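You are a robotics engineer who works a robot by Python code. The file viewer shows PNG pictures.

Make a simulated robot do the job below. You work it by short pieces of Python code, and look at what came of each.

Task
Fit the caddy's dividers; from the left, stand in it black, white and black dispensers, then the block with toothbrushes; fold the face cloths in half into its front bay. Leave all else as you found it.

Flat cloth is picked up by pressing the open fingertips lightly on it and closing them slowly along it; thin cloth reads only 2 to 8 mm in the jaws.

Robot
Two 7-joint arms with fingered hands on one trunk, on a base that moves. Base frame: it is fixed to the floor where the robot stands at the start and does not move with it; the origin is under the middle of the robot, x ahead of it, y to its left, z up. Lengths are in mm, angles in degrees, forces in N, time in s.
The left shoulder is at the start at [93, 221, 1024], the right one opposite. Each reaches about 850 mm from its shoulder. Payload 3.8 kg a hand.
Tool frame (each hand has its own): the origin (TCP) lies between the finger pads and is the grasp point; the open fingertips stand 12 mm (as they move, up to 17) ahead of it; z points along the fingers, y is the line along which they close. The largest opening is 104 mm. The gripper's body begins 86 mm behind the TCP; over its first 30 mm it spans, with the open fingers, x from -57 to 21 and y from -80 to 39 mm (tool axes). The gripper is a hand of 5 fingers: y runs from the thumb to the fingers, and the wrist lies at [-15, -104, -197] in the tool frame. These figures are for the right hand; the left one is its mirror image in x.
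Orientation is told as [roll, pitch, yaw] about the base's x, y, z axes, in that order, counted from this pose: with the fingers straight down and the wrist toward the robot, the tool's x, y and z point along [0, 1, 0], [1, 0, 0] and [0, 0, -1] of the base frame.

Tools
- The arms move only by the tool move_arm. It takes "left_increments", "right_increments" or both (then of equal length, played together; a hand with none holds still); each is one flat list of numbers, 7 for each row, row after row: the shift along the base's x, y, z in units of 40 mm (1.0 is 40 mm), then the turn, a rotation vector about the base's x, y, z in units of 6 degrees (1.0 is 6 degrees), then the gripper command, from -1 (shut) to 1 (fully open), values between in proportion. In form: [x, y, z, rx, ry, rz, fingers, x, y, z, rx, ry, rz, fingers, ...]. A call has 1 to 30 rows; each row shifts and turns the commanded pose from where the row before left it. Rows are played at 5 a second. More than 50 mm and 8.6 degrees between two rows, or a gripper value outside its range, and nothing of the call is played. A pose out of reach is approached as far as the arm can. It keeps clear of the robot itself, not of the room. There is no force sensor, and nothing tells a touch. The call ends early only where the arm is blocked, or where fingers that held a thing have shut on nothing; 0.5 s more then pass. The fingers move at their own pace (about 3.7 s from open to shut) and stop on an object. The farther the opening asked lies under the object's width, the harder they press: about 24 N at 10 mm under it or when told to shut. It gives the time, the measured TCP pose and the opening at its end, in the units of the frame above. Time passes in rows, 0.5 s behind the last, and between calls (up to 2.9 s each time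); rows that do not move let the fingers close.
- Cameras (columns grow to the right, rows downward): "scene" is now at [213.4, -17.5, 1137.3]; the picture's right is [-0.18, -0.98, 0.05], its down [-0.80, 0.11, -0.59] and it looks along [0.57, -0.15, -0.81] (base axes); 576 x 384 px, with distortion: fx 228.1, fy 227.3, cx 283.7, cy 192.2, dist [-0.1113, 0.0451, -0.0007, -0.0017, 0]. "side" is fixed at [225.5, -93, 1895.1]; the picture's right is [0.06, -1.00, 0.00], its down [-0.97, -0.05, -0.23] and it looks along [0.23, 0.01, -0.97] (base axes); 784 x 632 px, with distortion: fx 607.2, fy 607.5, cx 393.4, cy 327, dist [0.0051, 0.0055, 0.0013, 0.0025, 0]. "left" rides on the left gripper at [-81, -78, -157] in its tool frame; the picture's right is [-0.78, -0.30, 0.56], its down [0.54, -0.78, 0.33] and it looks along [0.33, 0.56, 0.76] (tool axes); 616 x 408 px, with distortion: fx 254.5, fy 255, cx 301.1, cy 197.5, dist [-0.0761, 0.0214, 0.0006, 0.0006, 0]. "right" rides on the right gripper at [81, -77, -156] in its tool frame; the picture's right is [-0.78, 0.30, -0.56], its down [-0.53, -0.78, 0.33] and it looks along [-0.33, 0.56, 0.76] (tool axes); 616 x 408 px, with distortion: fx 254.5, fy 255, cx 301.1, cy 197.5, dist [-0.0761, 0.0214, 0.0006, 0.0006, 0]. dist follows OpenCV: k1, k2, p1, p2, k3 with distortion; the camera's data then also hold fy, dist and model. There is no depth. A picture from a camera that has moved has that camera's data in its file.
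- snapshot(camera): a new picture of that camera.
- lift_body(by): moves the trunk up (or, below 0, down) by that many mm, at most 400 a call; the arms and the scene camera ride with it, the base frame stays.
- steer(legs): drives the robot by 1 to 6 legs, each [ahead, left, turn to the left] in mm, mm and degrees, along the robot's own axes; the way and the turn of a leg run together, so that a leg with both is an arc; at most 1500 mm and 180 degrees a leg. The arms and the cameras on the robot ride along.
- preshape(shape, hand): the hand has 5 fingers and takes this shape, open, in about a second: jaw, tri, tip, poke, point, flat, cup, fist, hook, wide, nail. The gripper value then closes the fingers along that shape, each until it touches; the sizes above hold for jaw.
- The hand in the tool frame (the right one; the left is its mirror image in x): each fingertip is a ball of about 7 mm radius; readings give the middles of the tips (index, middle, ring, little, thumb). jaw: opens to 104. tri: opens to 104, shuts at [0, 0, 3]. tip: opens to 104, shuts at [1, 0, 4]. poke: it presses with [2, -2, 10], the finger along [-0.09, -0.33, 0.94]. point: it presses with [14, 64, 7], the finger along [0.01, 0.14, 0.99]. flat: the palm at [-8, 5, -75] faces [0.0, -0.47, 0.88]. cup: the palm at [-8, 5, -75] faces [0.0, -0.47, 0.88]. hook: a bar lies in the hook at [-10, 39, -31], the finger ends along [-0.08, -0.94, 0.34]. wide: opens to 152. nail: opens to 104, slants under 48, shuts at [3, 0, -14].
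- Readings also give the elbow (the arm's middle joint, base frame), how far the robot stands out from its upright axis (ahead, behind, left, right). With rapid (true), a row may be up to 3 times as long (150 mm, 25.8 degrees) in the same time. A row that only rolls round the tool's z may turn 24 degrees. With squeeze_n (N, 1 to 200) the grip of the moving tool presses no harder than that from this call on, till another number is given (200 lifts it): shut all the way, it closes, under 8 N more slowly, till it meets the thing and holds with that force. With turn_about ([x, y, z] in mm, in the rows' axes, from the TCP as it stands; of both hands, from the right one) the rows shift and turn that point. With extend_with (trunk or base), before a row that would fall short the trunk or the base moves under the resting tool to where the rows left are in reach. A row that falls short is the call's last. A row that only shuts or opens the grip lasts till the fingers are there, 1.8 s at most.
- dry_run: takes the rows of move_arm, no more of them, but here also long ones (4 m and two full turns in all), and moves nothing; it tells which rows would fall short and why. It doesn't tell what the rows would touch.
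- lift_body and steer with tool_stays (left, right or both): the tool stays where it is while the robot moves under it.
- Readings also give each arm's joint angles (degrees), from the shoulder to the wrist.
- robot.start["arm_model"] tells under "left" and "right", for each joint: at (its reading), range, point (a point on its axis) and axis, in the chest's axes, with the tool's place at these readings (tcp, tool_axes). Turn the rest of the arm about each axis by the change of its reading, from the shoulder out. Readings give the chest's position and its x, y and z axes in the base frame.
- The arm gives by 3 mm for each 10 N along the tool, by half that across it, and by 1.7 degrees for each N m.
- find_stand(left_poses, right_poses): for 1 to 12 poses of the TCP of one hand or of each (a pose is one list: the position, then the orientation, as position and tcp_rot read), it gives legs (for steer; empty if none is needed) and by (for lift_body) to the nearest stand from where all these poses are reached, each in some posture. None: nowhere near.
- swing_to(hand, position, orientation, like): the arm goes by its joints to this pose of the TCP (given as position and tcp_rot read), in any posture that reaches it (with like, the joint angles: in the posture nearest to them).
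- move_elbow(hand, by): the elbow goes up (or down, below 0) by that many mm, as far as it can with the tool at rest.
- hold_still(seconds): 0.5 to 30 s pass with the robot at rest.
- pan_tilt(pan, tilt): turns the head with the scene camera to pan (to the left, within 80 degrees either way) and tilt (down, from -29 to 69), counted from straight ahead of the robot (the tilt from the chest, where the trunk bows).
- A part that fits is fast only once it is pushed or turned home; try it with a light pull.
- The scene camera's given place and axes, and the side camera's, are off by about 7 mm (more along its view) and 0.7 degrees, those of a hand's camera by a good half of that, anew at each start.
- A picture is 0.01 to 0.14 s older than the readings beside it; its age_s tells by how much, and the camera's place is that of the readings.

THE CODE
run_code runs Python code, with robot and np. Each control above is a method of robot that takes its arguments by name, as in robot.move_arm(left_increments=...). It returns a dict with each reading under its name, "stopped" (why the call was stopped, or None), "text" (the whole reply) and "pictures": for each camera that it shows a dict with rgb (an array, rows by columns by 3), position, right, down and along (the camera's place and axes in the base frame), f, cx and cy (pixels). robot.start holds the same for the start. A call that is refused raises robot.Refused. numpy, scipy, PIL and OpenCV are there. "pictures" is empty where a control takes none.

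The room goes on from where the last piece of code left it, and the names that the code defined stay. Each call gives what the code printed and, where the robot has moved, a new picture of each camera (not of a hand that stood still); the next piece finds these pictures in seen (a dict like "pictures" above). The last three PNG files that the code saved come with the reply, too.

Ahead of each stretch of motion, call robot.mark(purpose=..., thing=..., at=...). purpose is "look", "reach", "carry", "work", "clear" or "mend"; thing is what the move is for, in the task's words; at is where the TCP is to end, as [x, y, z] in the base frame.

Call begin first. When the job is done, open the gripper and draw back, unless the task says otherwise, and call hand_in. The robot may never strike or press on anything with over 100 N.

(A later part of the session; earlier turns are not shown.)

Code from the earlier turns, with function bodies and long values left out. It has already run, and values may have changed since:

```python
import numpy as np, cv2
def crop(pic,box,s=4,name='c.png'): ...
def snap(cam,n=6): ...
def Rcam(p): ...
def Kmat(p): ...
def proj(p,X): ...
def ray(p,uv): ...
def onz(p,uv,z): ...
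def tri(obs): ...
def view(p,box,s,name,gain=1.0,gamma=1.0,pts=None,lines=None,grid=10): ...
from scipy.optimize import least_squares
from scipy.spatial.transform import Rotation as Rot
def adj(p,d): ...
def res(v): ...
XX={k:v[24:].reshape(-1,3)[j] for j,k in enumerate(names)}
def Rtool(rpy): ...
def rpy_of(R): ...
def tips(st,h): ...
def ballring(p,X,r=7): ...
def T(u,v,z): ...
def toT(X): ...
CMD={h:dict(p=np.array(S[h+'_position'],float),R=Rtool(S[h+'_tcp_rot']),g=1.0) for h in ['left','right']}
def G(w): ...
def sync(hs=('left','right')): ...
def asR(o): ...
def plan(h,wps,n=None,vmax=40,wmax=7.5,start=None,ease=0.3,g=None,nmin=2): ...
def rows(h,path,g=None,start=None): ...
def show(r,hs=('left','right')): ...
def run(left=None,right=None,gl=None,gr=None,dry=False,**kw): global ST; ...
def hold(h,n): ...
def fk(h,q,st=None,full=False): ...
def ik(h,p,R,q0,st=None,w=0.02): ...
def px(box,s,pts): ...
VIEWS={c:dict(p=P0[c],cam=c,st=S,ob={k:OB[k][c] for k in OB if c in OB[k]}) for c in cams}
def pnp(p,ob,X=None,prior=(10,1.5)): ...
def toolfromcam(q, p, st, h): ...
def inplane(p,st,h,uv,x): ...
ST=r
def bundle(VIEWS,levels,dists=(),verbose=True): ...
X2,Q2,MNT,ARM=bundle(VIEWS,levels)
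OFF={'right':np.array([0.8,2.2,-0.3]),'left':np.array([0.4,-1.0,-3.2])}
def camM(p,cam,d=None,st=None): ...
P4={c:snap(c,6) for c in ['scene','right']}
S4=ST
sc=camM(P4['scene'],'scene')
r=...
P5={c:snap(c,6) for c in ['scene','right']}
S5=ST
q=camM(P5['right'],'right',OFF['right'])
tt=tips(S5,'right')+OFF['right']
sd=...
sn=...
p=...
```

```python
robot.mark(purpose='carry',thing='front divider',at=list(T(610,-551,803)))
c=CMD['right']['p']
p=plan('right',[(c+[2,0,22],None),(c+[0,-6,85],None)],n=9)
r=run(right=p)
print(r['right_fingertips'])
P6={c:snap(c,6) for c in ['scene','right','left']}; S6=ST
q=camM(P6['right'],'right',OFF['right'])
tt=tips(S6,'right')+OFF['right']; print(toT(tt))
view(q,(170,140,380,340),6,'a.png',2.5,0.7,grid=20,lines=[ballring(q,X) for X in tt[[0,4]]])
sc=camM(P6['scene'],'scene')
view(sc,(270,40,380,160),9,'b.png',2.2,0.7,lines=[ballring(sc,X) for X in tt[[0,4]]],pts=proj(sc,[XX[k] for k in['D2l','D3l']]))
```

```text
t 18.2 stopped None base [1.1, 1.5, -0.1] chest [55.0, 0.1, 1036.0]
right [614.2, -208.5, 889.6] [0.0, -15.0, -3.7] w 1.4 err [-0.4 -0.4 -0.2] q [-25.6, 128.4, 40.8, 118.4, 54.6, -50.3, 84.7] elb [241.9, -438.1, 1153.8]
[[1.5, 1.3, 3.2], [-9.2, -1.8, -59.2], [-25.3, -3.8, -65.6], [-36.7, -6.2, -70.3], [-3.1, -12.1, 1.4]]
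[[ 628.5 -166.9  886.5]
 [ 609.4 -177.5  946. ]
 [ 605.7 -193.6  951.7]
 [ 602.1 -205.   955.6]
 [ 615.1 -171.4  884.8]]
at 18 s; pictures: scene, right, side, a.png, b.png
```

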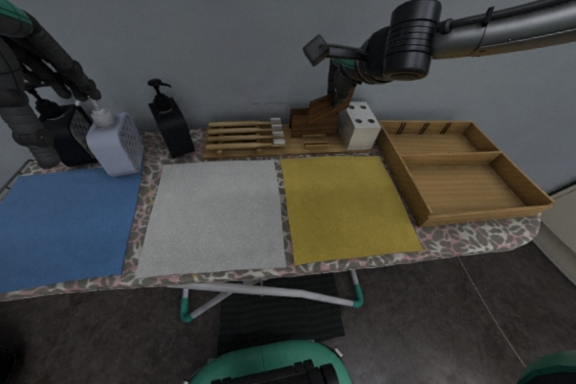

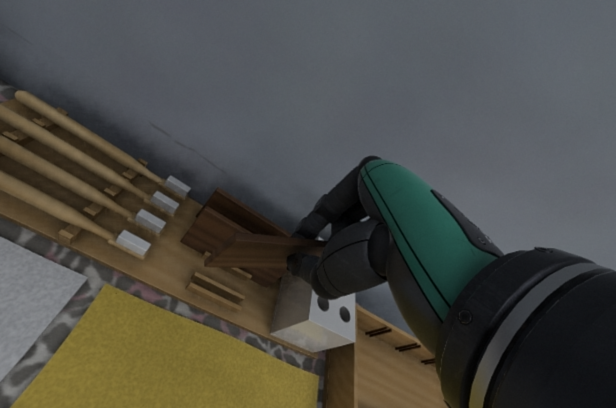

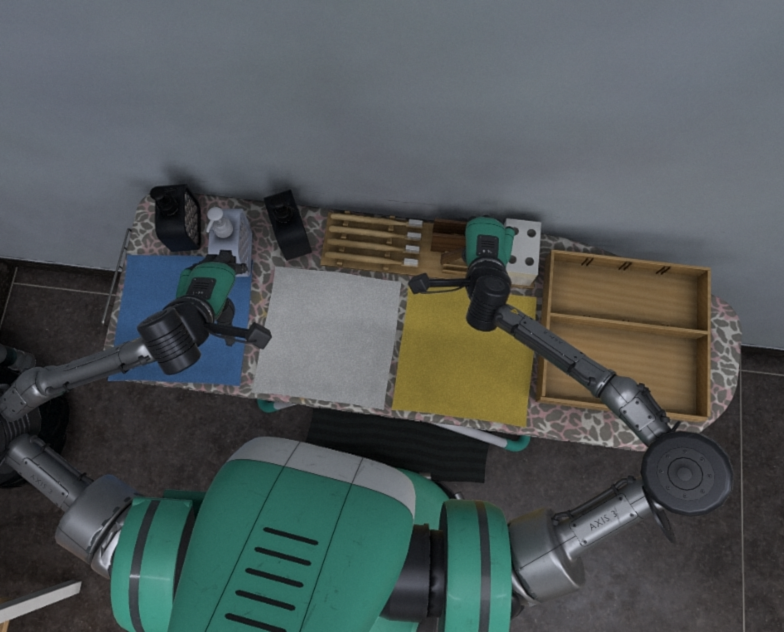

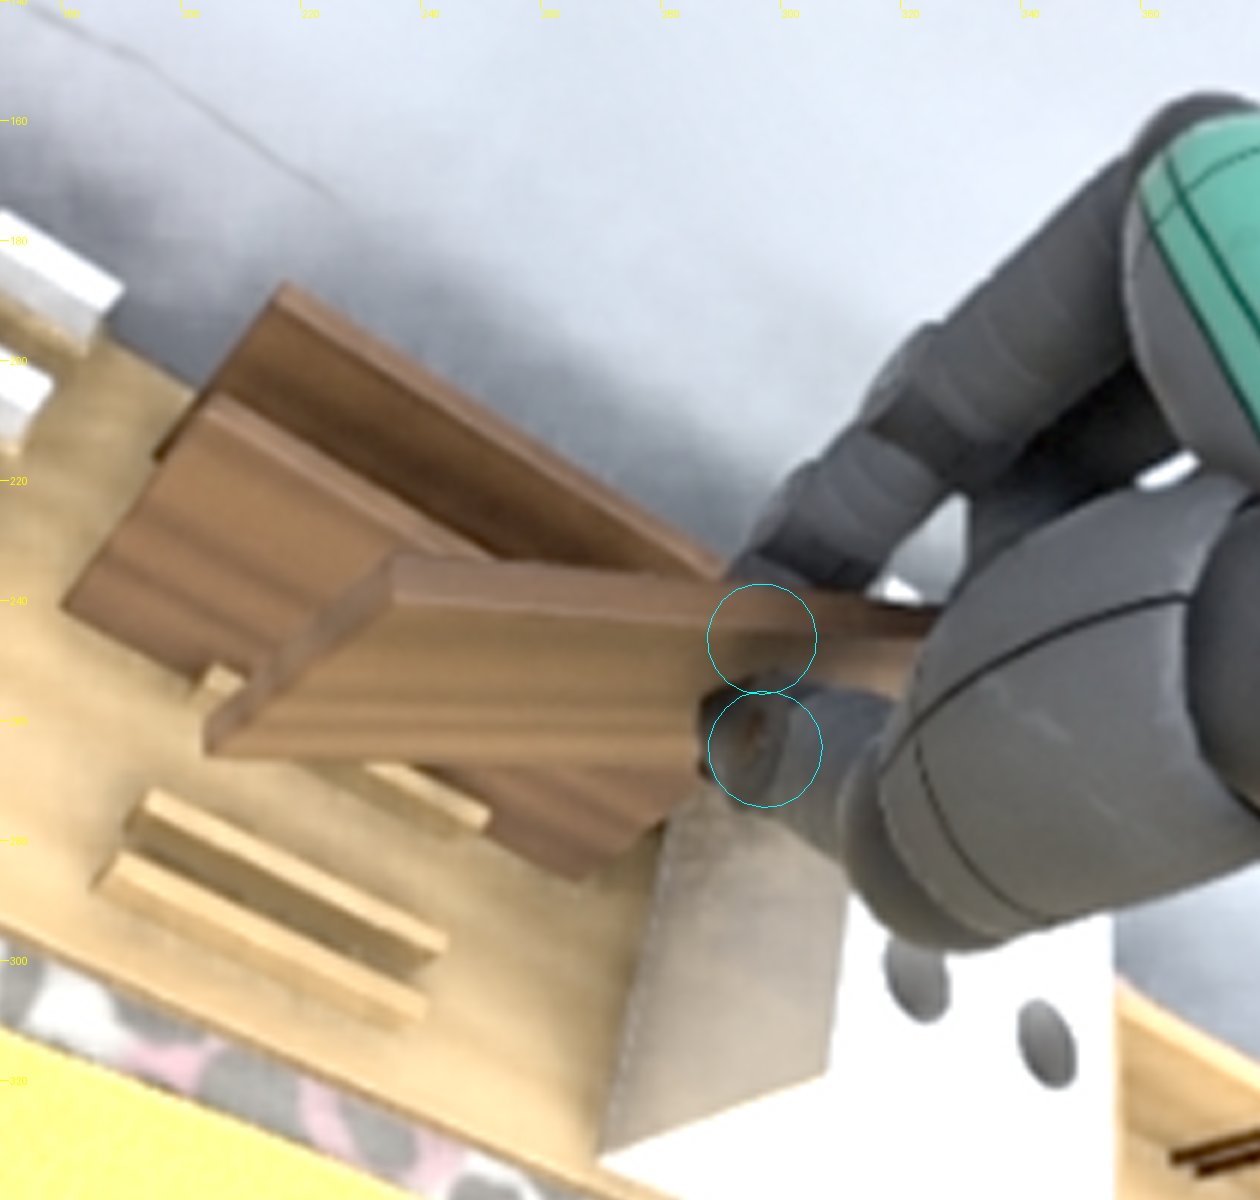

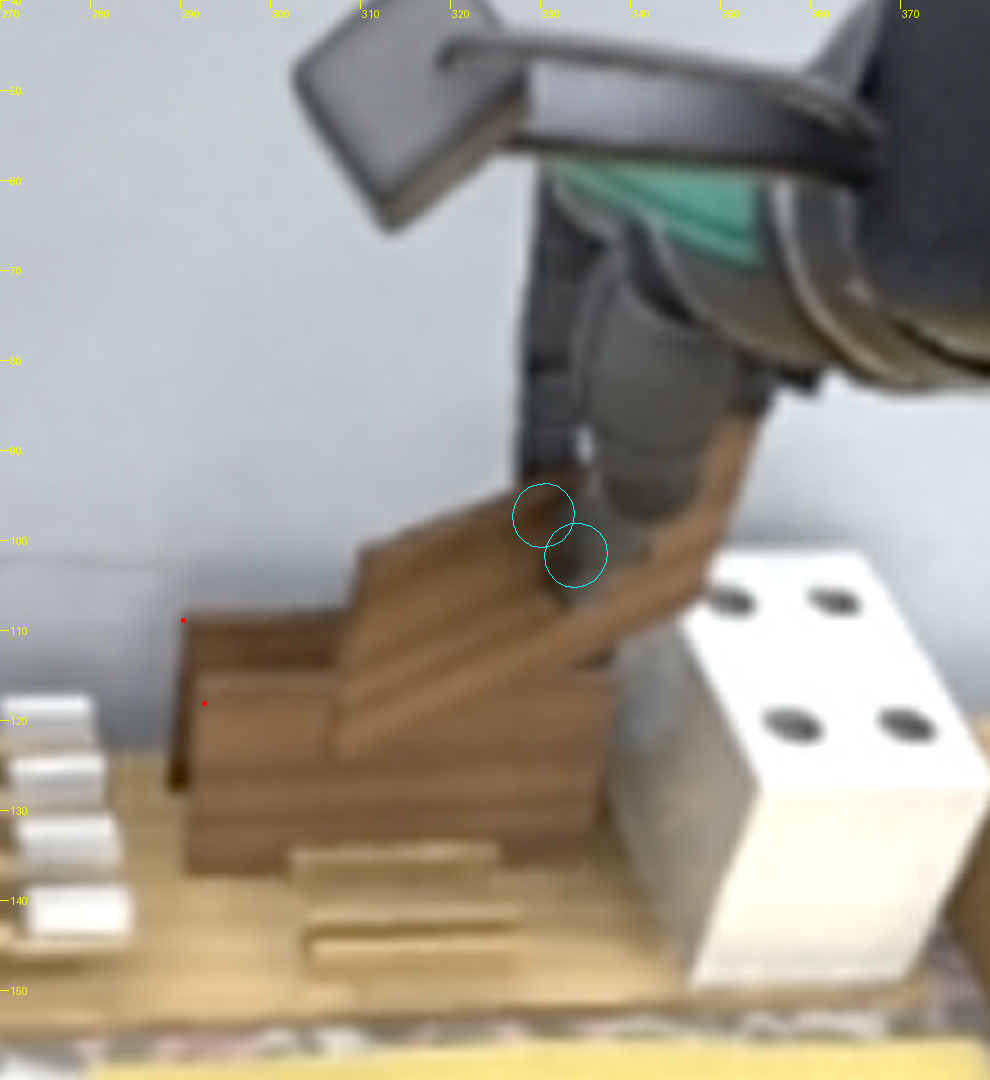

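```python
from scipy.ndimage import map_coordinates, gaussian_filter
def plate_edges(c,R,L,H,t):
    # plate axes: a (length, + = tool +x end), n (normal, + = finger side), d (down)
    P=lambda a,n,d: c+R@np.array([a*L/2,n*t/2,d*H/2])
    E={}
    for n,nn in((-1,'f'),(1,'b')):
        E['top_'+nn]=(P(1,n,-1),P(-1,n,-1)); E['bot_'+nn]=(P(1,n,1),P(-1,n,1))
        E['near_'+nn]=(P(1,n,-1),P(1,n,1)); E['far_'+nn]=(P(-1,n,-1),P(-1,n,1))
    for a,aa in((1,'near'),(-1,'far')):
        E[aa+'_top']=(P(a,-1,-1),P(a,1,-1)); E[aa+'_bot']=(P(a,-1,1),P(a,1,1))
    return E
def edist(p,seg,uv):
    A,B=seg; n=np.cross(A-p['position'],B-p['position']); n/=np.linalg.norm(n)
    return np.array([ray(p,x)@n for x in np.atleast_2d(uv)])*p['f']
def segline(p,seg,n=8): return proj(p,[seg[0]+(seg[1]-seg[0])*t for t in np.linspace(0,1,n)])
def lin(p):
    if 'lin' not in p:
        a=p.get('rgbf',p['rgb']).astype(np.float32); p['lin']=gaussian_filter(a,(0.5,0.5,0))
    return p['lin']
def findedge(p,seg,t0,t1,rng=2.0,n=None,mingrad=0.8,sign=0):
    im=lin(p); A,B=seg
    l=np.linalg.norm(np.diff(proj(p,[A+(B-A)*t0,A+(B-A)*t1]),axis=0)); n=n or max(2,int(l/4)); out=[]
    for t in np.linspace(t0,t1,n):
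        a,b=proj(p,[A+(B-A)*t,A+(B-A)*(t+0.002)]); d=(b-a)/np.linalg.norm(b-a); m=np.array([-d[1],d[0]])
        s=np.arange(-rng-0.5,rng+0.501,0.125); w=np.arange(-1.5,1.51,0.75)
        xy=a[None,None]+s[:,None,None]*m+w[None,:,None]*d
        if xy[...,0].min()<1 or xy[...,1].min()<1 or xy[...,0].max()>im.shape[1]-2 or xy[...,1].max()>im.shape[0]-2: continue
        x0,y0=int(xy[...,0].min())-4,int(xy[...,1].min())-4; x0=max(x0,0);y0=max(y0,0)
        sub=im[y0:int(xy[...,1].max())+6,x0:int(xy[...,0].max())+6]
        pr=np.stack([map_coordinates(sub[...,c],[xy[...,1]-y0,xy[...,0]-x0],order=3,mode='nearest').mean(1) for c in range(3)],1)
        gv=(pr[8:]-pr[:-8]); g=np.linalg.norm(gv,axis=1); ss=s[4:-4]
        if sign: g=g*(np.sign(gv.sum(1))==sign)
        i=int(np.argmax(g))
        if 0<i<len(g)-1 and g[i]>mingrad: out.append(a+ss[i]*m)
    return np.array(out).reshape(-1,2)
def fit(model,x0,sig,cons,auto=(),it=3,rng=2.0,verbose=True):
    """model(x)->(edges,cams); cons: (cam,edge,uv or uvs) or (cam,(edge,end),uv); auto: (cam,edge,t0,t1)"""
    x=np.array(x0,float); sig=np.array(sig,float); found=[]
    def f(x,wm):
        E,C=model(x); r=[(x-x0)/sig]
        for c,e,uv in cons:
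            r.append(wm*((proj(C[c],E[e[0]][e[1]])[0]-uv) if isinstance(e,tuple) else edist(C[c],E[e],uv))/0.5)
        for c,e,nr in found:
            A,B=E[e]; n=np.cross(A-C[c]['position'],B-C[c]['position']); n/=np.linalg.norm(n)
            r.append((nr@Rcam(C[c])@n)*C[c]['f']/0.35/max(1,len(nr)/5)**0.5)
        return np.concatenate(r)
    s=None
    if cons: s=least_squares(f,x,args=(1,),loss='soft_l1',x_scale=sig); x=s.x
    pts={}
    for i in range(it if auto else 0):
        E,C=model(x); found=[]; pts={}
        for a in auto:
            c,e,t0,t1=a[:4]; uv=findedge(C[c],E[e],t0,t1,rng if i==0 else min(rng,1.5),sign=a[4] if len(a)>4 else 0)
            if len(uv): found.append((c,e,np.array([Rcam(C[c])@ray(C[c],k) for k in uv]))); pts.setdefault(c,[]).extend(uv)
        s=least_squares(f,x,args=(0.4,),loss='soft_l1',x_scale=sig); x=s.x
    E,C=model(x)
    if verbose:
        o=[]
        for c,e,nr in found:
            A,B=E[e]; n=np.cross(A-C[c]['position'],B-C[c]['position']); n/=np.linalg.norm(n); d=(nr@Rcam(C[c])@n)*C[c]['f']
            o.append('%s/%s n%d %.2f±%.2f'%(c,e,len(d),np.median(d),d.std()))
        print('; '.join(o))
    sd=np.sqrt(np.diag(np.linalg.pinv(s.jac.T@s.jac)))
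    return x,sd,pts
def Rv(d): return Rot.from_rotvec(np.radians(d)).as_matrix()
q6=camM(P6['right'],'right',OFF['right']); s6=camM(P6['scene'],'scene')
t6=np.array(S6['right_position'])+OFF['right']; Rt6=Rtool(S6['right_tcp_rot'])
def m6(x):
    return plate_edges(t6+Rt6@x[:3],Rt6@Rv(x[3:6]),*x[6:9]),dict(r=q6,s=s6)
a=lambda u,w:np.array((170+u/6,140+w/6)); b=lambda u,w:np.array((270+u/9,40+w/9))
cons=[('r',('top_b',0),a(392,554)),('r',('top_f',0),a(394,604)),('r',('bot_b',0),a(204,720)),('r',('bot_f',0),a(207,756)),('r','top_b',a(940,607)),('r','top_f',a(925,638)),('r','bot_f',a(700,762)),
('s',('top_b',0),b(362,552)),('s',('bot_f',0),b(337,760)),('s',('bot_f',1),b(705,597)),('s','far_f',b(768,405))]
auto=[('r','top_b',0.03,0.36),('r','top_f',0.03,0.33),('r','bot_f',0.03,0.5),('r','near_b',0.1,0.9),('r','near_f',0.1,0.9),('s','top_b',0.05,0.4),('s','bot_f',0.05,0.9),('s','near_f',0.1,0.9),('s','far_f',0.2,0.9)]
x6,sd,pts=fit(m6,[0,0,20,0,0,-30,116.5,58,5],[20,20,20,30,30,30,1,2,1],cons,auto)
print(np.round(x6,2).tolist(),np.round(sd,2).tolist())
E,C=m6(x6)
view(q6,(190,200,350,300),8,'a.png',2.5,0.7,grid=20,lines=[segline(q6,e) for e in E.values()],pts=pts['r'])
view(s6,(295,70,370,135),12,'b.png',2.2,0.7,lines=[segline(s6,e) for e in E.values()],pts=pts['s'])
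Rp=Rv(x6[3:6]); print('tool rpy for slot',rpy_of(Rtool([0,0,86.5])@Rp.T),rpy_of(Rtool([0,0,-93.5])@Rp.T))
print('tips in plate frame',(np.array(S6['right_fingertips'])[[0,4]]-x6[:3])@Rp)
```

```text
r/top_b n12 -0.06±0.59; r/top_f n11 -0.03±0.11; r/bot_f n13 0.09±0.61; r/near_b n7 0.05±0.16; r/near_f n8 -0.06±0.28; s/top_b n4 0.28±0.15; s/bot_f n9 -0.09±0.65; s/near_f n4 -0.04±0.67; s/far_f n3 -0.25±0.20
[-3.14, 0.68, 23.18, 10.22, 1.82, -26.66, 118.82, 56.03, 5.95] [0.57, 0.58, 1.09, 0.75, 0.67, 0.4, 1.51, 1.59, 0.16]
tool rpy for slot [  0.6 -10.3  59.7] [   0.6  -10.3 -120.3]
tips in plate frame [[  5.3  -0.6 -19.8]
 [  7.2 -14.8 -19.2]]
at 18 s; pictures: a.png, b.png
```

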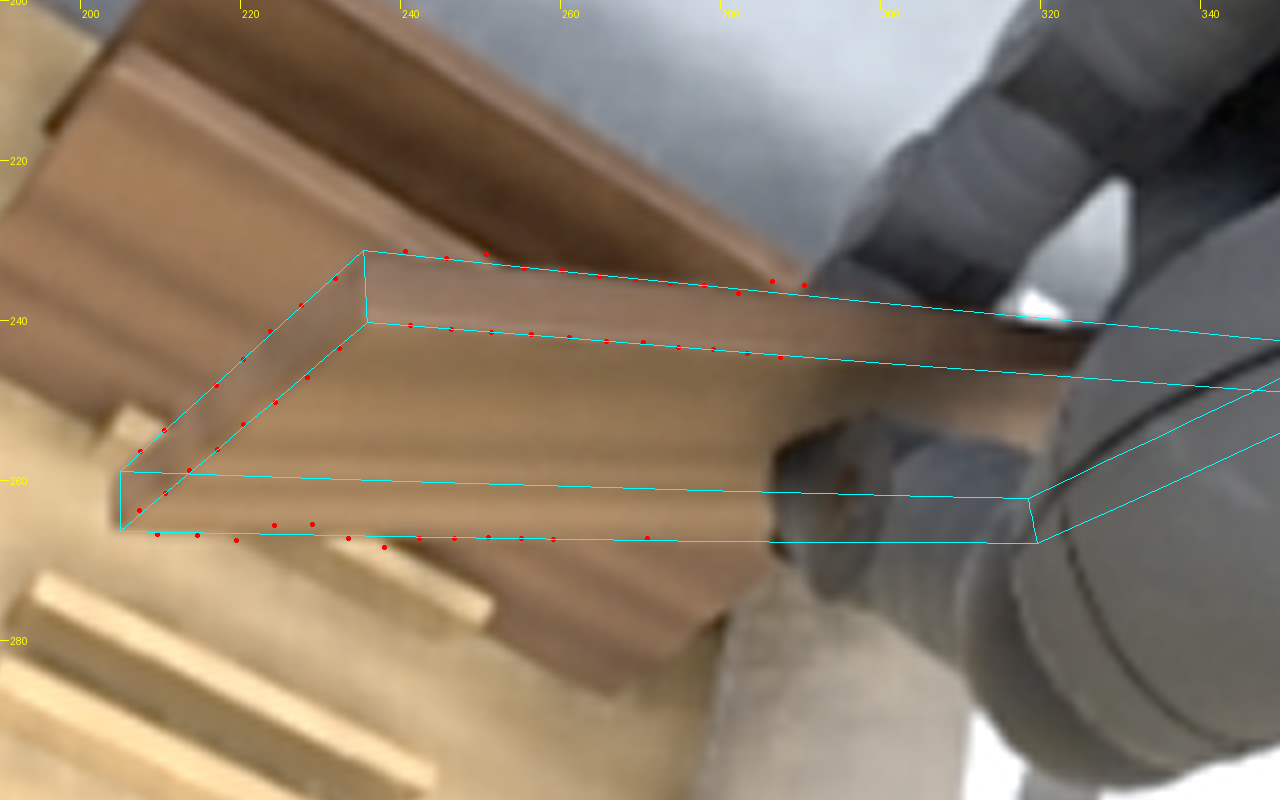

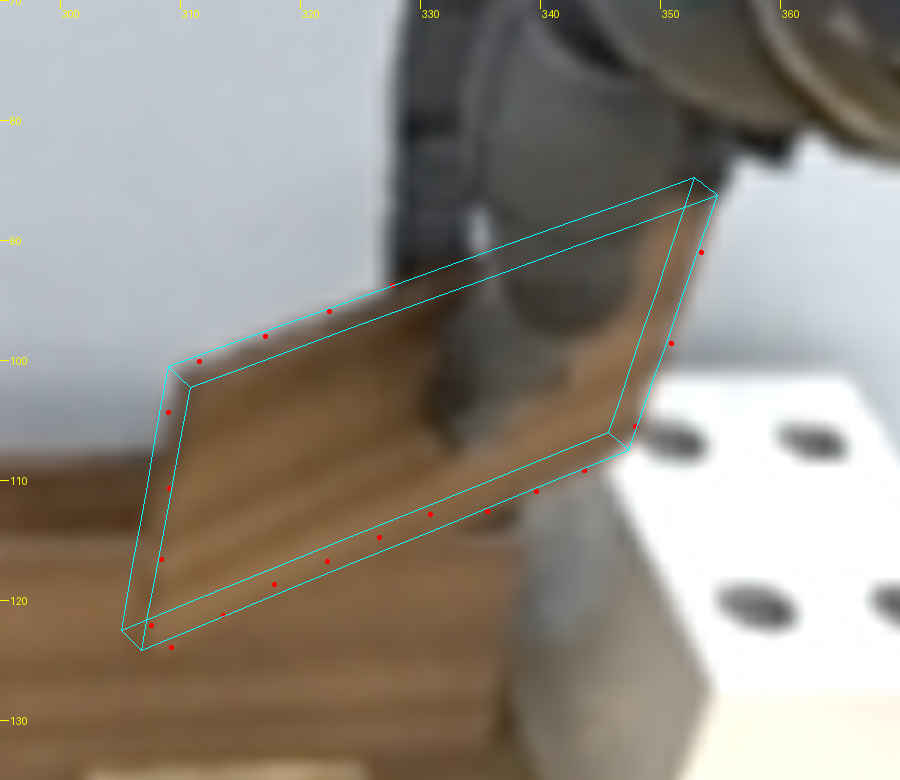

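```python
INH=dict(c=x6[:3].copy(),R=Rv(x6[3:6]))
def tool_for(c,Rw,h='right',inh=None):
    inh=inh or INH
    Rt=Rw@inh['R'].T; return (np.array(c)-Rt@inh['c']-OFF[h],Rt)
Rslot=Rtool([0,0,86.5])
w1=tool_for(T(615,-290,882),Rtool([0,-3,55])); w2=tool_for(T(610.3,-396,868),Rslot); w3=tool_for(T(610.3,-404,838),Rslot)
p=plan('right',[w1,w2,w3],vmax=32,wmax=6)
print(len(p))
r=run(right=p)
print(r['right_fingertips'])
P7={c:snap(c,6) for c in ['scene','right','side']}; S7=ST
q7=camM(P7['right'],'right',OFF['right']); s7=camM(P7['scene'],'scene'); d7=camM(P7['side'],'side')
def heldE(st,inh=None,dims=(117,57,5.5),off=None):
    inh=inh or INH; Rt=Rtool(st['right_tcp_rot']); t=np.array(st['right_position'])+(OFF['right'] if off is None else off)
    return plate_edges(t+Rt@inh['c'],Rt@inh['R'],*dims)
E=heldE(S7); tt=tips(S7,'right')+OFF['right']
view(q7,(130,170,370,350),6,'a.png',2.0,0.75,grid=20,lines=[segline(q7,e) for e in E.values()])
view(s7,(380,60,480,175),9,'b.png',2.2,0.7,lines=[segline(s7,E[e]) for e in ['near_f','near_b']]+[ballring(s7,X) for X in tt[[0,4]]])
view(d7,(540,220,680,340),8,'c.png',2.2,0.7)
```

```text
17
t 21.9 stopped None base [1.1, 1.5, -0.1] chest [55.0, 0.1, 1036.0]
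right [578.7, -445.0, 860.8] [0.6, -10.1, 59.8] w 1.6 err [-0.1  0.4 -0.2] q [-39.9, 110.9, 44.1, 64.6, 153.8, -70.4, -81.9] elb [208.1, -486.0, 1074.1]
[[3.0, -2.0, 1.0], [-9.0, -3.2, -58.9], [-25.3, -3.8, -65.6], [-36.7, -6.2, -70.3], [20.5, 0.6, -3.7]]
at 22 s; pictures: scene, right, side, a.png, b.png, c.png
```

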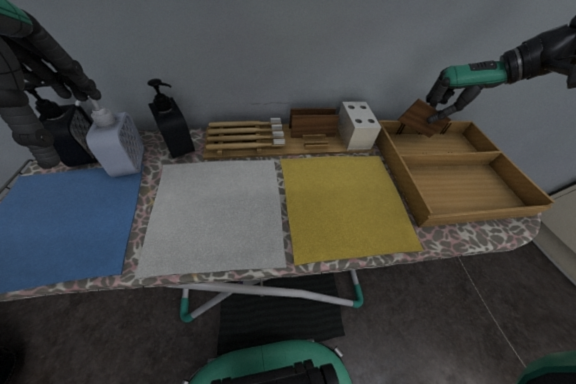

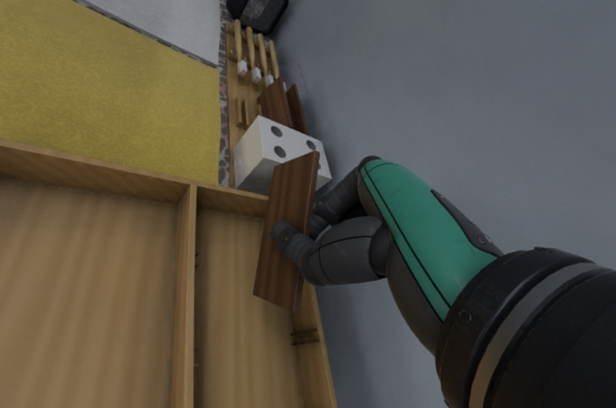

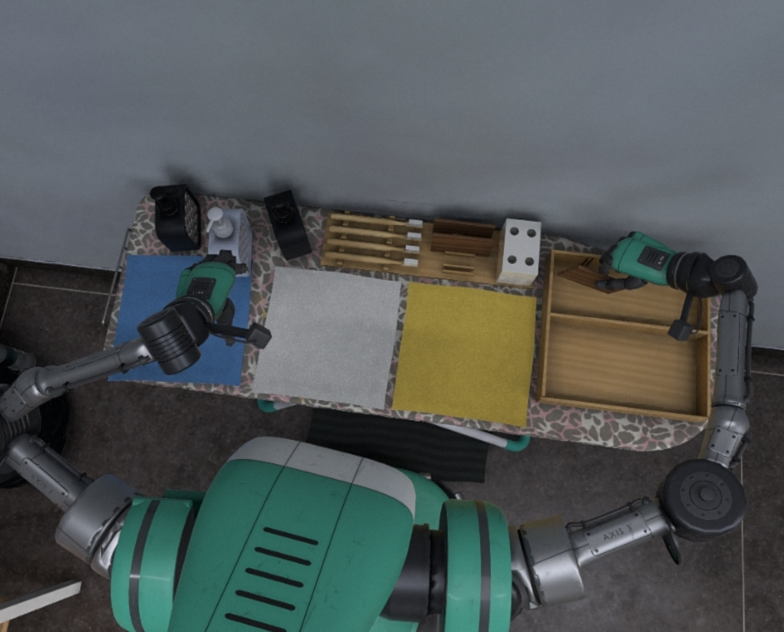

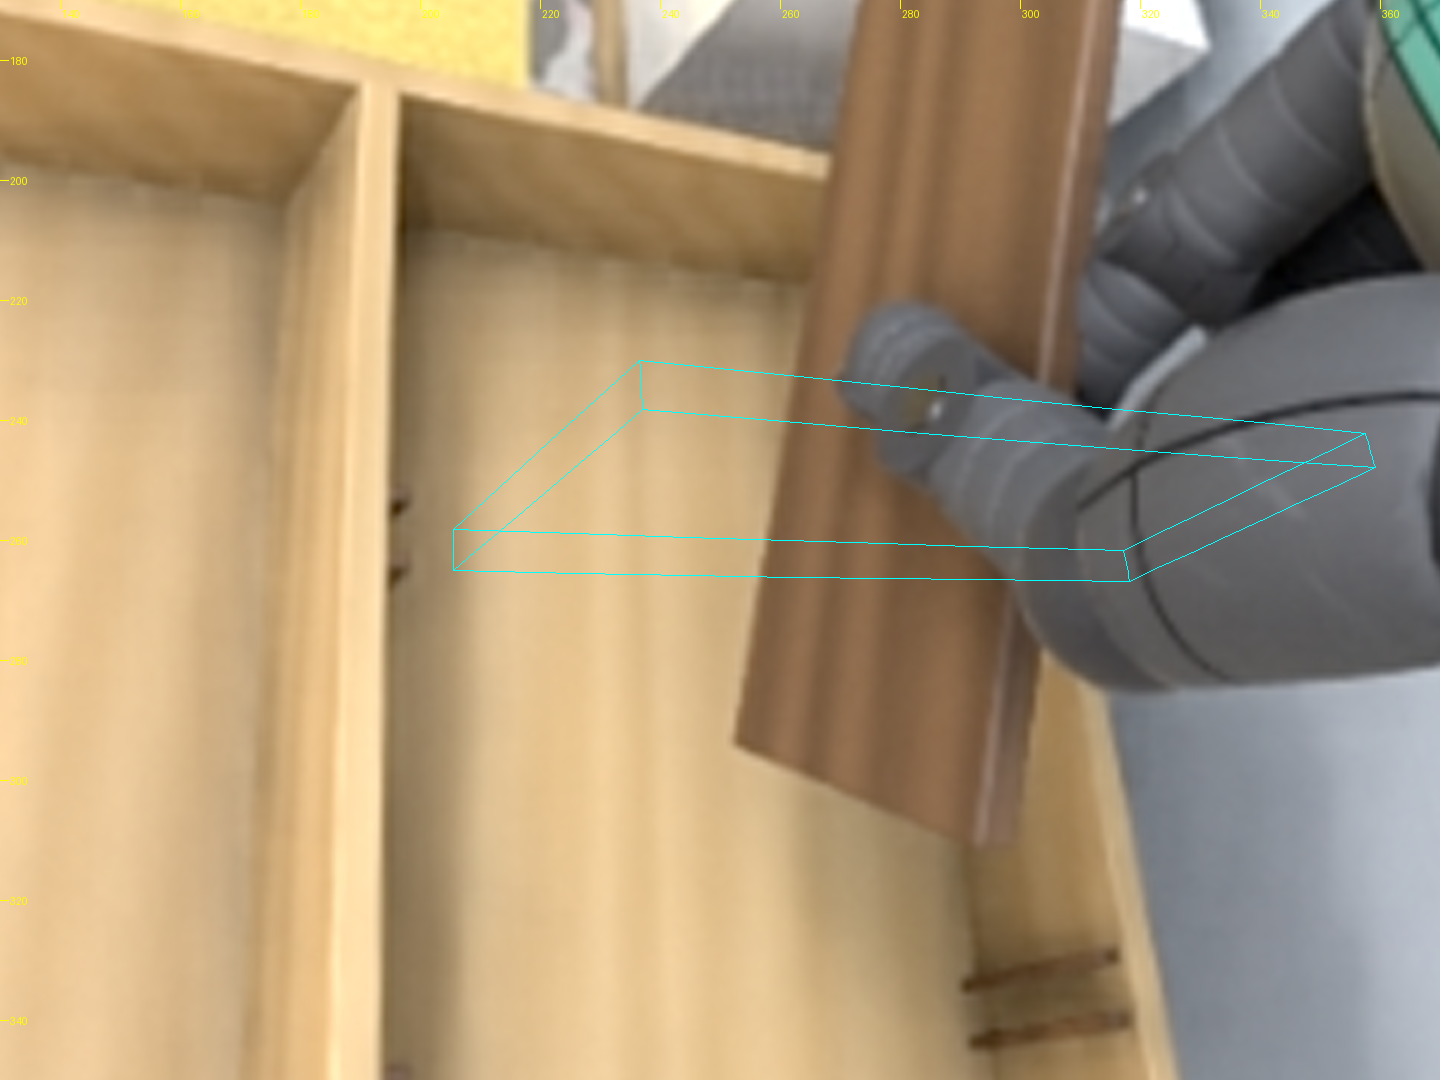

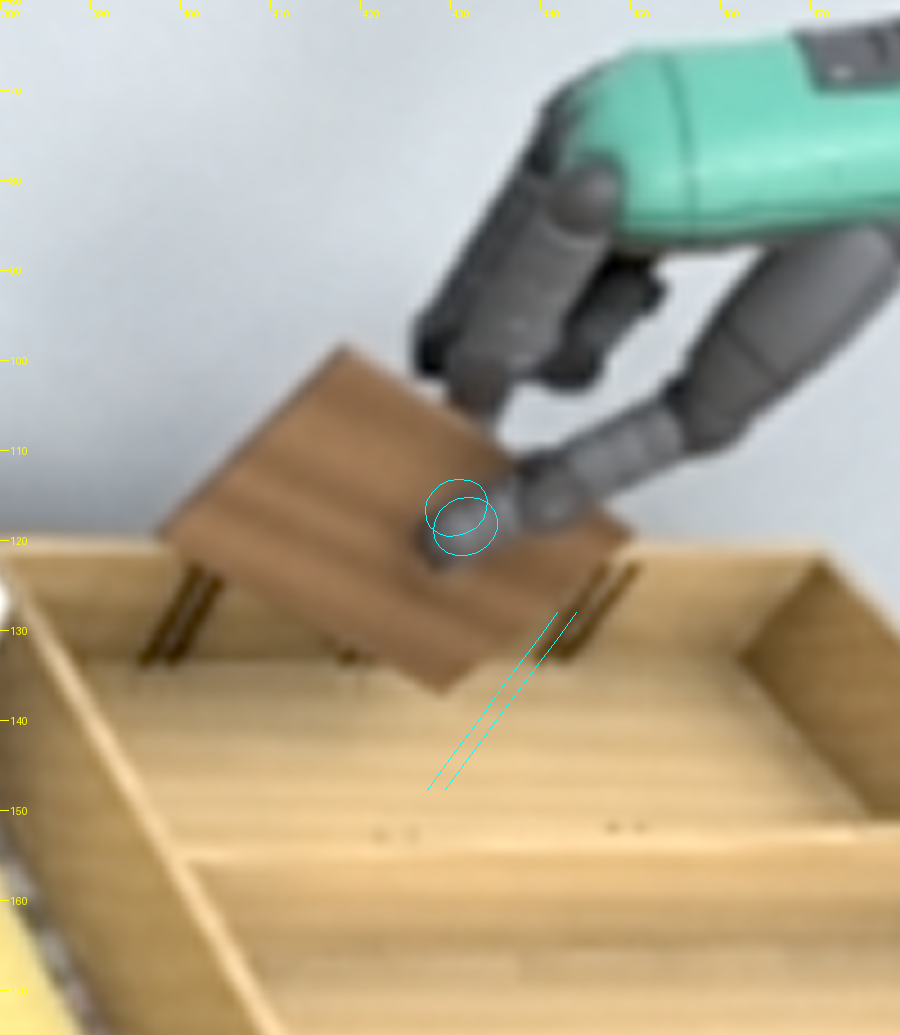

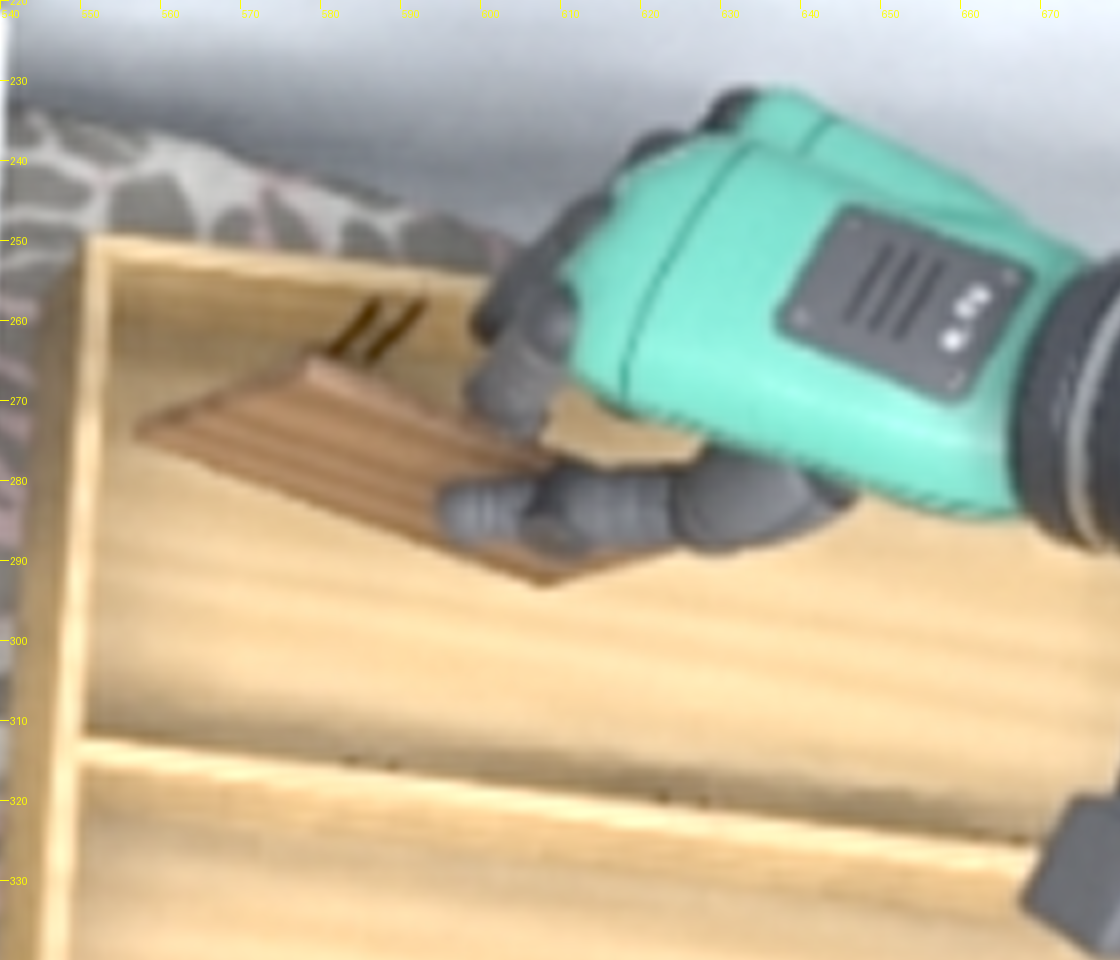

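```python
t7=np.array(S7['right_position'])+OFF['right']; Rt7=Rtool(S7['right_tcp_rot'])
def caddy_edges(x=np.zeros(6),d=None):
    # x: du,dv,dz,yaw ; table frame
    d=d or CD; c0=T(610,-480,793); Rz=Rv([0,0,x[3]])
    W=lambda u,v,z: c0+Rz@(T(u,v,z)-c0)+T(*x[:3])
    ub,um,uf,vl,vr,zt,zf,w=[d[k] for k in('ub','um','uf','vl','vr','zt','zf','w')]
    E={'back_in':(W(ub,vl,zt),W(ub,vr,zt)),'back_out':(W(ub+w,vl+w,zt),W(ub+w,vr-w,zt)),'mid_b':(W(um,vl,zt),W(um,vr,zt)),'mid_f':(W(um-w,vl,zt),W(um-w,vr,zt)),
       'left_in':(W(ub,vl,zt),W(uf,vl,zt)),'left_out':(W(ub+w,vl+w,zt),W(uf,vl+w,zt)),'right_in':(W(ub,vr,zt),W(uf,vr,zt)),'right_out':(W(ub+w,vr-w,zt),W(uf,vr-w,zt)),
       'back_fl':(W(ub,vl,zf),W(ub,vr,zf)),'left_fl':(W(ub,vl,zf),W(uf,vl,zf)),'right_fl':(W(ub,vr,zf),W(uf,vr,zf)),'midf_fl':(W(um-w,vl,zf),W(um-w,vr,zf)),'mid_fl':(W(um,vl,zf),W(um,vr,zf))}
    for i,vs in enumerate(d['vs']):
        for s,n in((1,'a'),(-1,'b')):
            for uu,sg,nm in((ub,-1,'B'),(um,1,'M')):
                uc=uu+sg*d['rd']
                E['rib%s%d%s'%(nm,i+1,n)]=(W(uc,vs+s*d['rp']/2,d['rz']),W(uc,vs+s*d['rp']/2,zf))
    return E
CD=dict(ub=669.3,um=551,uf=393,vl=-336.4,vr=-625.4,zt=793,zf=753,w=6,vs=[-404,-477.3,-551],rp=9,rd=2,rz=790.5)
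def m7(x):
    q=camM(P7['right'],'right',x[9:15],S7)
    E=plate_edges(t7+Rt7@x[:3],Rt7@Rv(x[3:6]),*x[6:9]); E.update(caddy_edges())
    return E,dict(r=q,s=s7,d=d7)
a=lambda u,w:np.array((130+u/6,170+w/6)); b=lambda u,w:np.array((380+u/9,60+w/9)); c=lambda u,w:np.array((540+u/8,220+w/8))
cons=[('r',('bot_f',0),a(735,744)),('r',('top_f',0),a(975,843)),('r',('top_b',0),a(1015,845)),('r',('top_b',1),np.array((319.5,152.5))),('r',('bot_f',1),np.array((275,166))),
('s',('top_b',1),b(345,341)),('s',('bot_f',1),b(160,537)),('s',('bot_f',0),b(442,694)),('s','near_f',b(637,540)),
('d',('top_b',1),c(315,350)),('d',('top_f',1),c(305,378)),('d',('bot_f',1),c(137,433)),('d',('bot_f',0),c(545,587)),
('r',('mid_b',0),a(402,95)),('r',('mid_f',0),a(360,86)),('r','mid_b',a(380,1050)),('r','mid_f',a(327,1050)),('r','left_in',a(820,181)),('r','left_in',a(10,18)),('r','left_out',a(820,152)),('r','back_out',a(1176,1060)),('r','back_in',a(1148,1060)),
('r',('ribB2a',0),a(1112,956)),('r',('ribB2b',0),a(1124,1019)),('r',('ribB2a',1),a(965,986)),('r',('ribB2b',1),a(974,1043)),('r',('ribM1a',0),a(402,503)),('r',('ribM1b',0),a(402,571)),('r',('midf_fl',0),a(285,203))]
x7,sd,pts=fit(m7,[10,0,20,0,0,-110,117,57,5.5,0,0,0,0,0,0],[20,20,20,40,40,60,1.5,2,1,5,5,5,1,1,1],cons)
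print(np.round(x7,2).tolist(),np.round(sd,2).tolist())
E,C=m7(x7); q=C['r']
view(q,(150,120,390,390),5,'a.png',2.0,0.75,grid=20,lines=[segline(q,e,20) for e in E.values()])
Rp=Rv(x7[3:6]); print('plate rpy',rpy_of(Rt7@Rp),toT(t7+Rt7@x7[:3]))
print('tool rpy for slot',rpy_of(Rtool([0,0,86.5])@Rp.T),rpy_of(Rtool([0,0,-93.5])@Rp.T))
print('tips in plate frame',(np.array(S7['right_fingertips'])[[0,4]]-x7[:3])@Rp)
```

```text
[6.42, 6.75, 11.62, -14.52, -5.25, -110.09, 115.03, 58.31, -5.13, 3.33, -6.97, -2.67, 0.15, -0.76, 0.06] [0.61, 0.34, 0.67, 0.7, 0.66, 0.36, 0.7, 0.82, 0.6, 0.47, 0.67, 0.5, 0.34, 0.32, 0.19]
plate rpy [-22.4  -0.2 171.2] [ 603.5 -395.9  850.3]
tool rpy for slot [ -7.7  10.7 -24.9] [ -7.7  10.7 155.1]
tips in plate frame [[  6.8   0.6 -12.4]
 [ -2.5  16.2 -14.2]]
at 22 s; pictures: a.png
```

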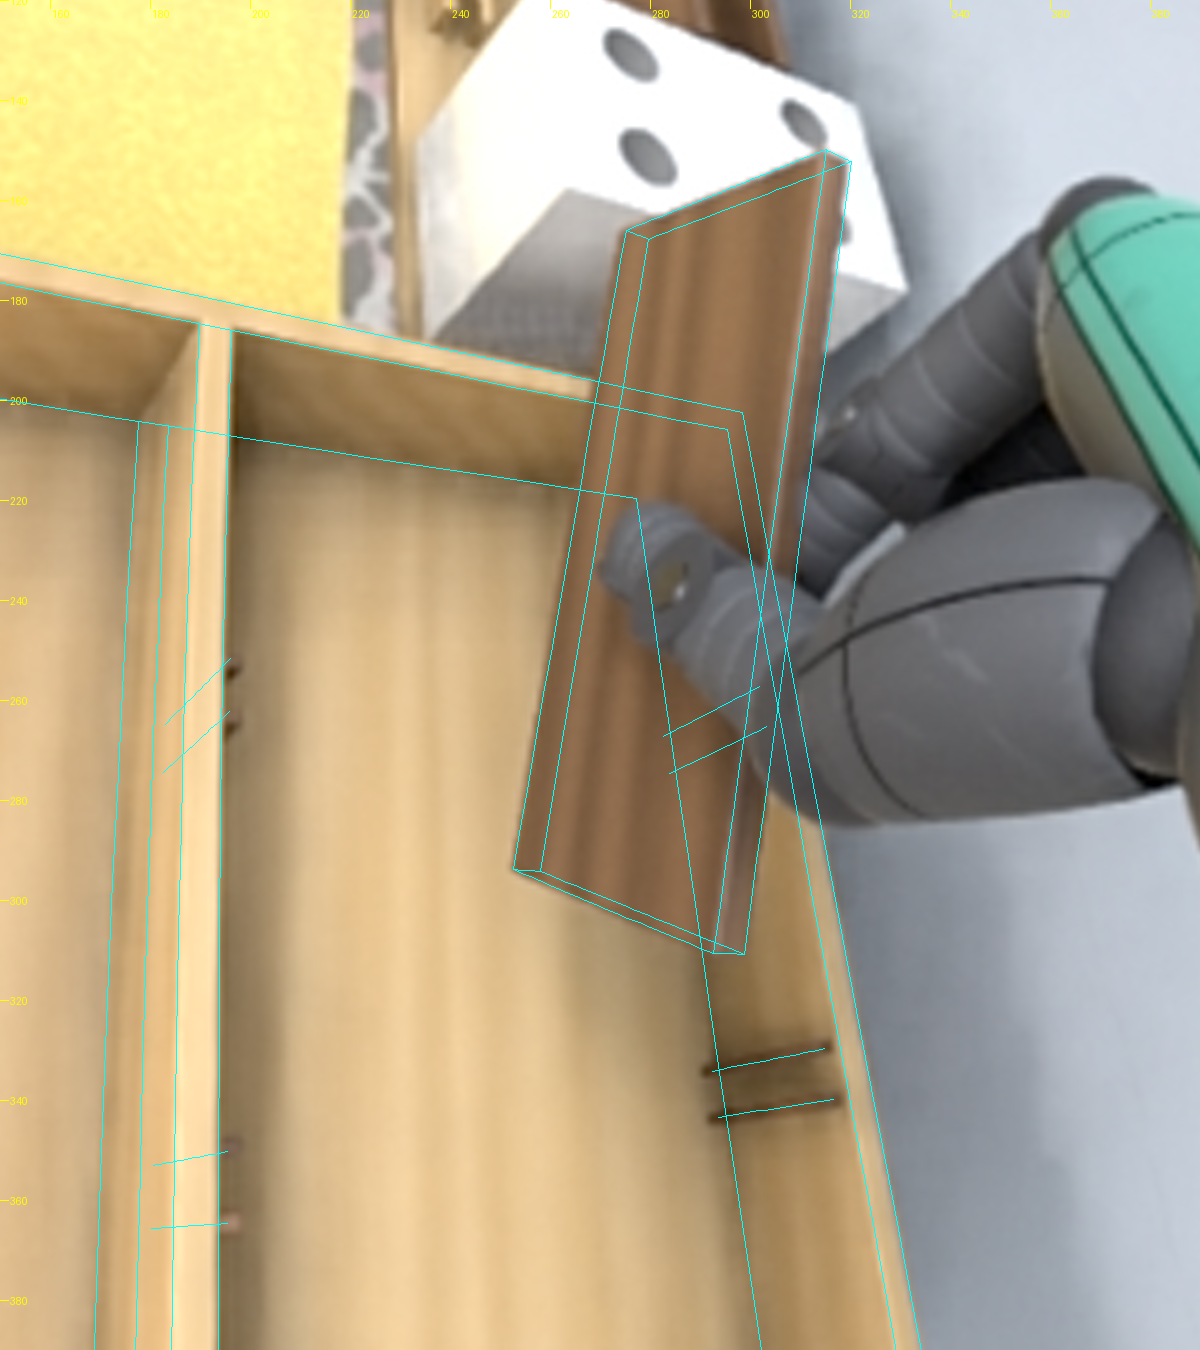

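```python
q=C['r']
for nm,o in dict(distal=[a(905,355),b(450,535),c(470,512)],hub=[a(925,400),b(548,503),c(548,530)],nail=[a(842,388),b(437,568),c(440,512)]).items():
    X,e=tri(list(zip([q,s7,d7],o))); print(nm,toT(X),'told tool frame',Rt7.T@(X-S7['right_position']),e,'plate',(Rt7.T@(X-t7)-x7[:3])@Rp)
print('cam in told tool frame',Rt7.T@(q['position']-S7['right_position']),np.round(Rot.from_matrix(Rcam(q).T@Rcam(P7['right'])).as_rotvec(degrees=True)@Rt7,2).tolist())
for n in ['right','r1','r3']:
    st=VIEWS[n]['st'];Rt=Rtool(st['right_tcp_rot']); print(n,Rt.T@(Q2[n]['position']-st['right_position']),np.round(Rot.from_matrix(Rcam(Q2[n]).T@Rcam(VIEWS[n]['p'])).as_rotvec(degrees=True)@Rt,2).tolist())
tt=tips(S7,'right')
view(P7['right'],(250,190,350,290),9,'a.png',2.2,0.7,lines=[ballring(P7['right'],X) for X in tt[[0,4]]])
view(d7,(570,225,660,305),10,'b.png',2.2,0.7,lines=[ballring(d7,X) for X in tt])
view(s7,(405,60,490,140),10,'c.png',2.2,0.7,lines=[ballring(s7,X) for X in tt])
```

```text
distal [ 594.  -402.5  856.9] told tool frame [12.4  0.1  4.1] [array([0. , 0.4]), array([ 0.2, -0. ]), array([-0.4, -0.1])] plate [ 4.4  8.8 -8.9]
hub [ 585.6 -415.2  872.3] told tool frame [ 14.4 -12.  -13.6] [array([1.6, 0.1]), array([-0. ,  0.1]), array([-0.2,  0.4])] plate [ 10.9  16.1 -28.2]
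nail [ 593.9 -401.7  846.5] told tool frame [12.8 -1.1 14.5] [array([ 2.8, -0.9]), array([-1.1,  0.1]), array([1. , 1.6])] plate [7.7 9.  1.1]
cam in told tool frame [  77.9  -85.8 -155.1] [-0.86, -0.77, -0.87]
right [  82.8  -81.1 -159.6] [-0.57, -0.47, -0.7]
r1 [  85.1  -78.5 -158. ] [-0.41, -0.24, -0.95]
r3 [  85.5  -78.3 -158. ] [-0.36, -0.26, -0.91]
at 22 s; pictures: a.png, b.png, c.png
```

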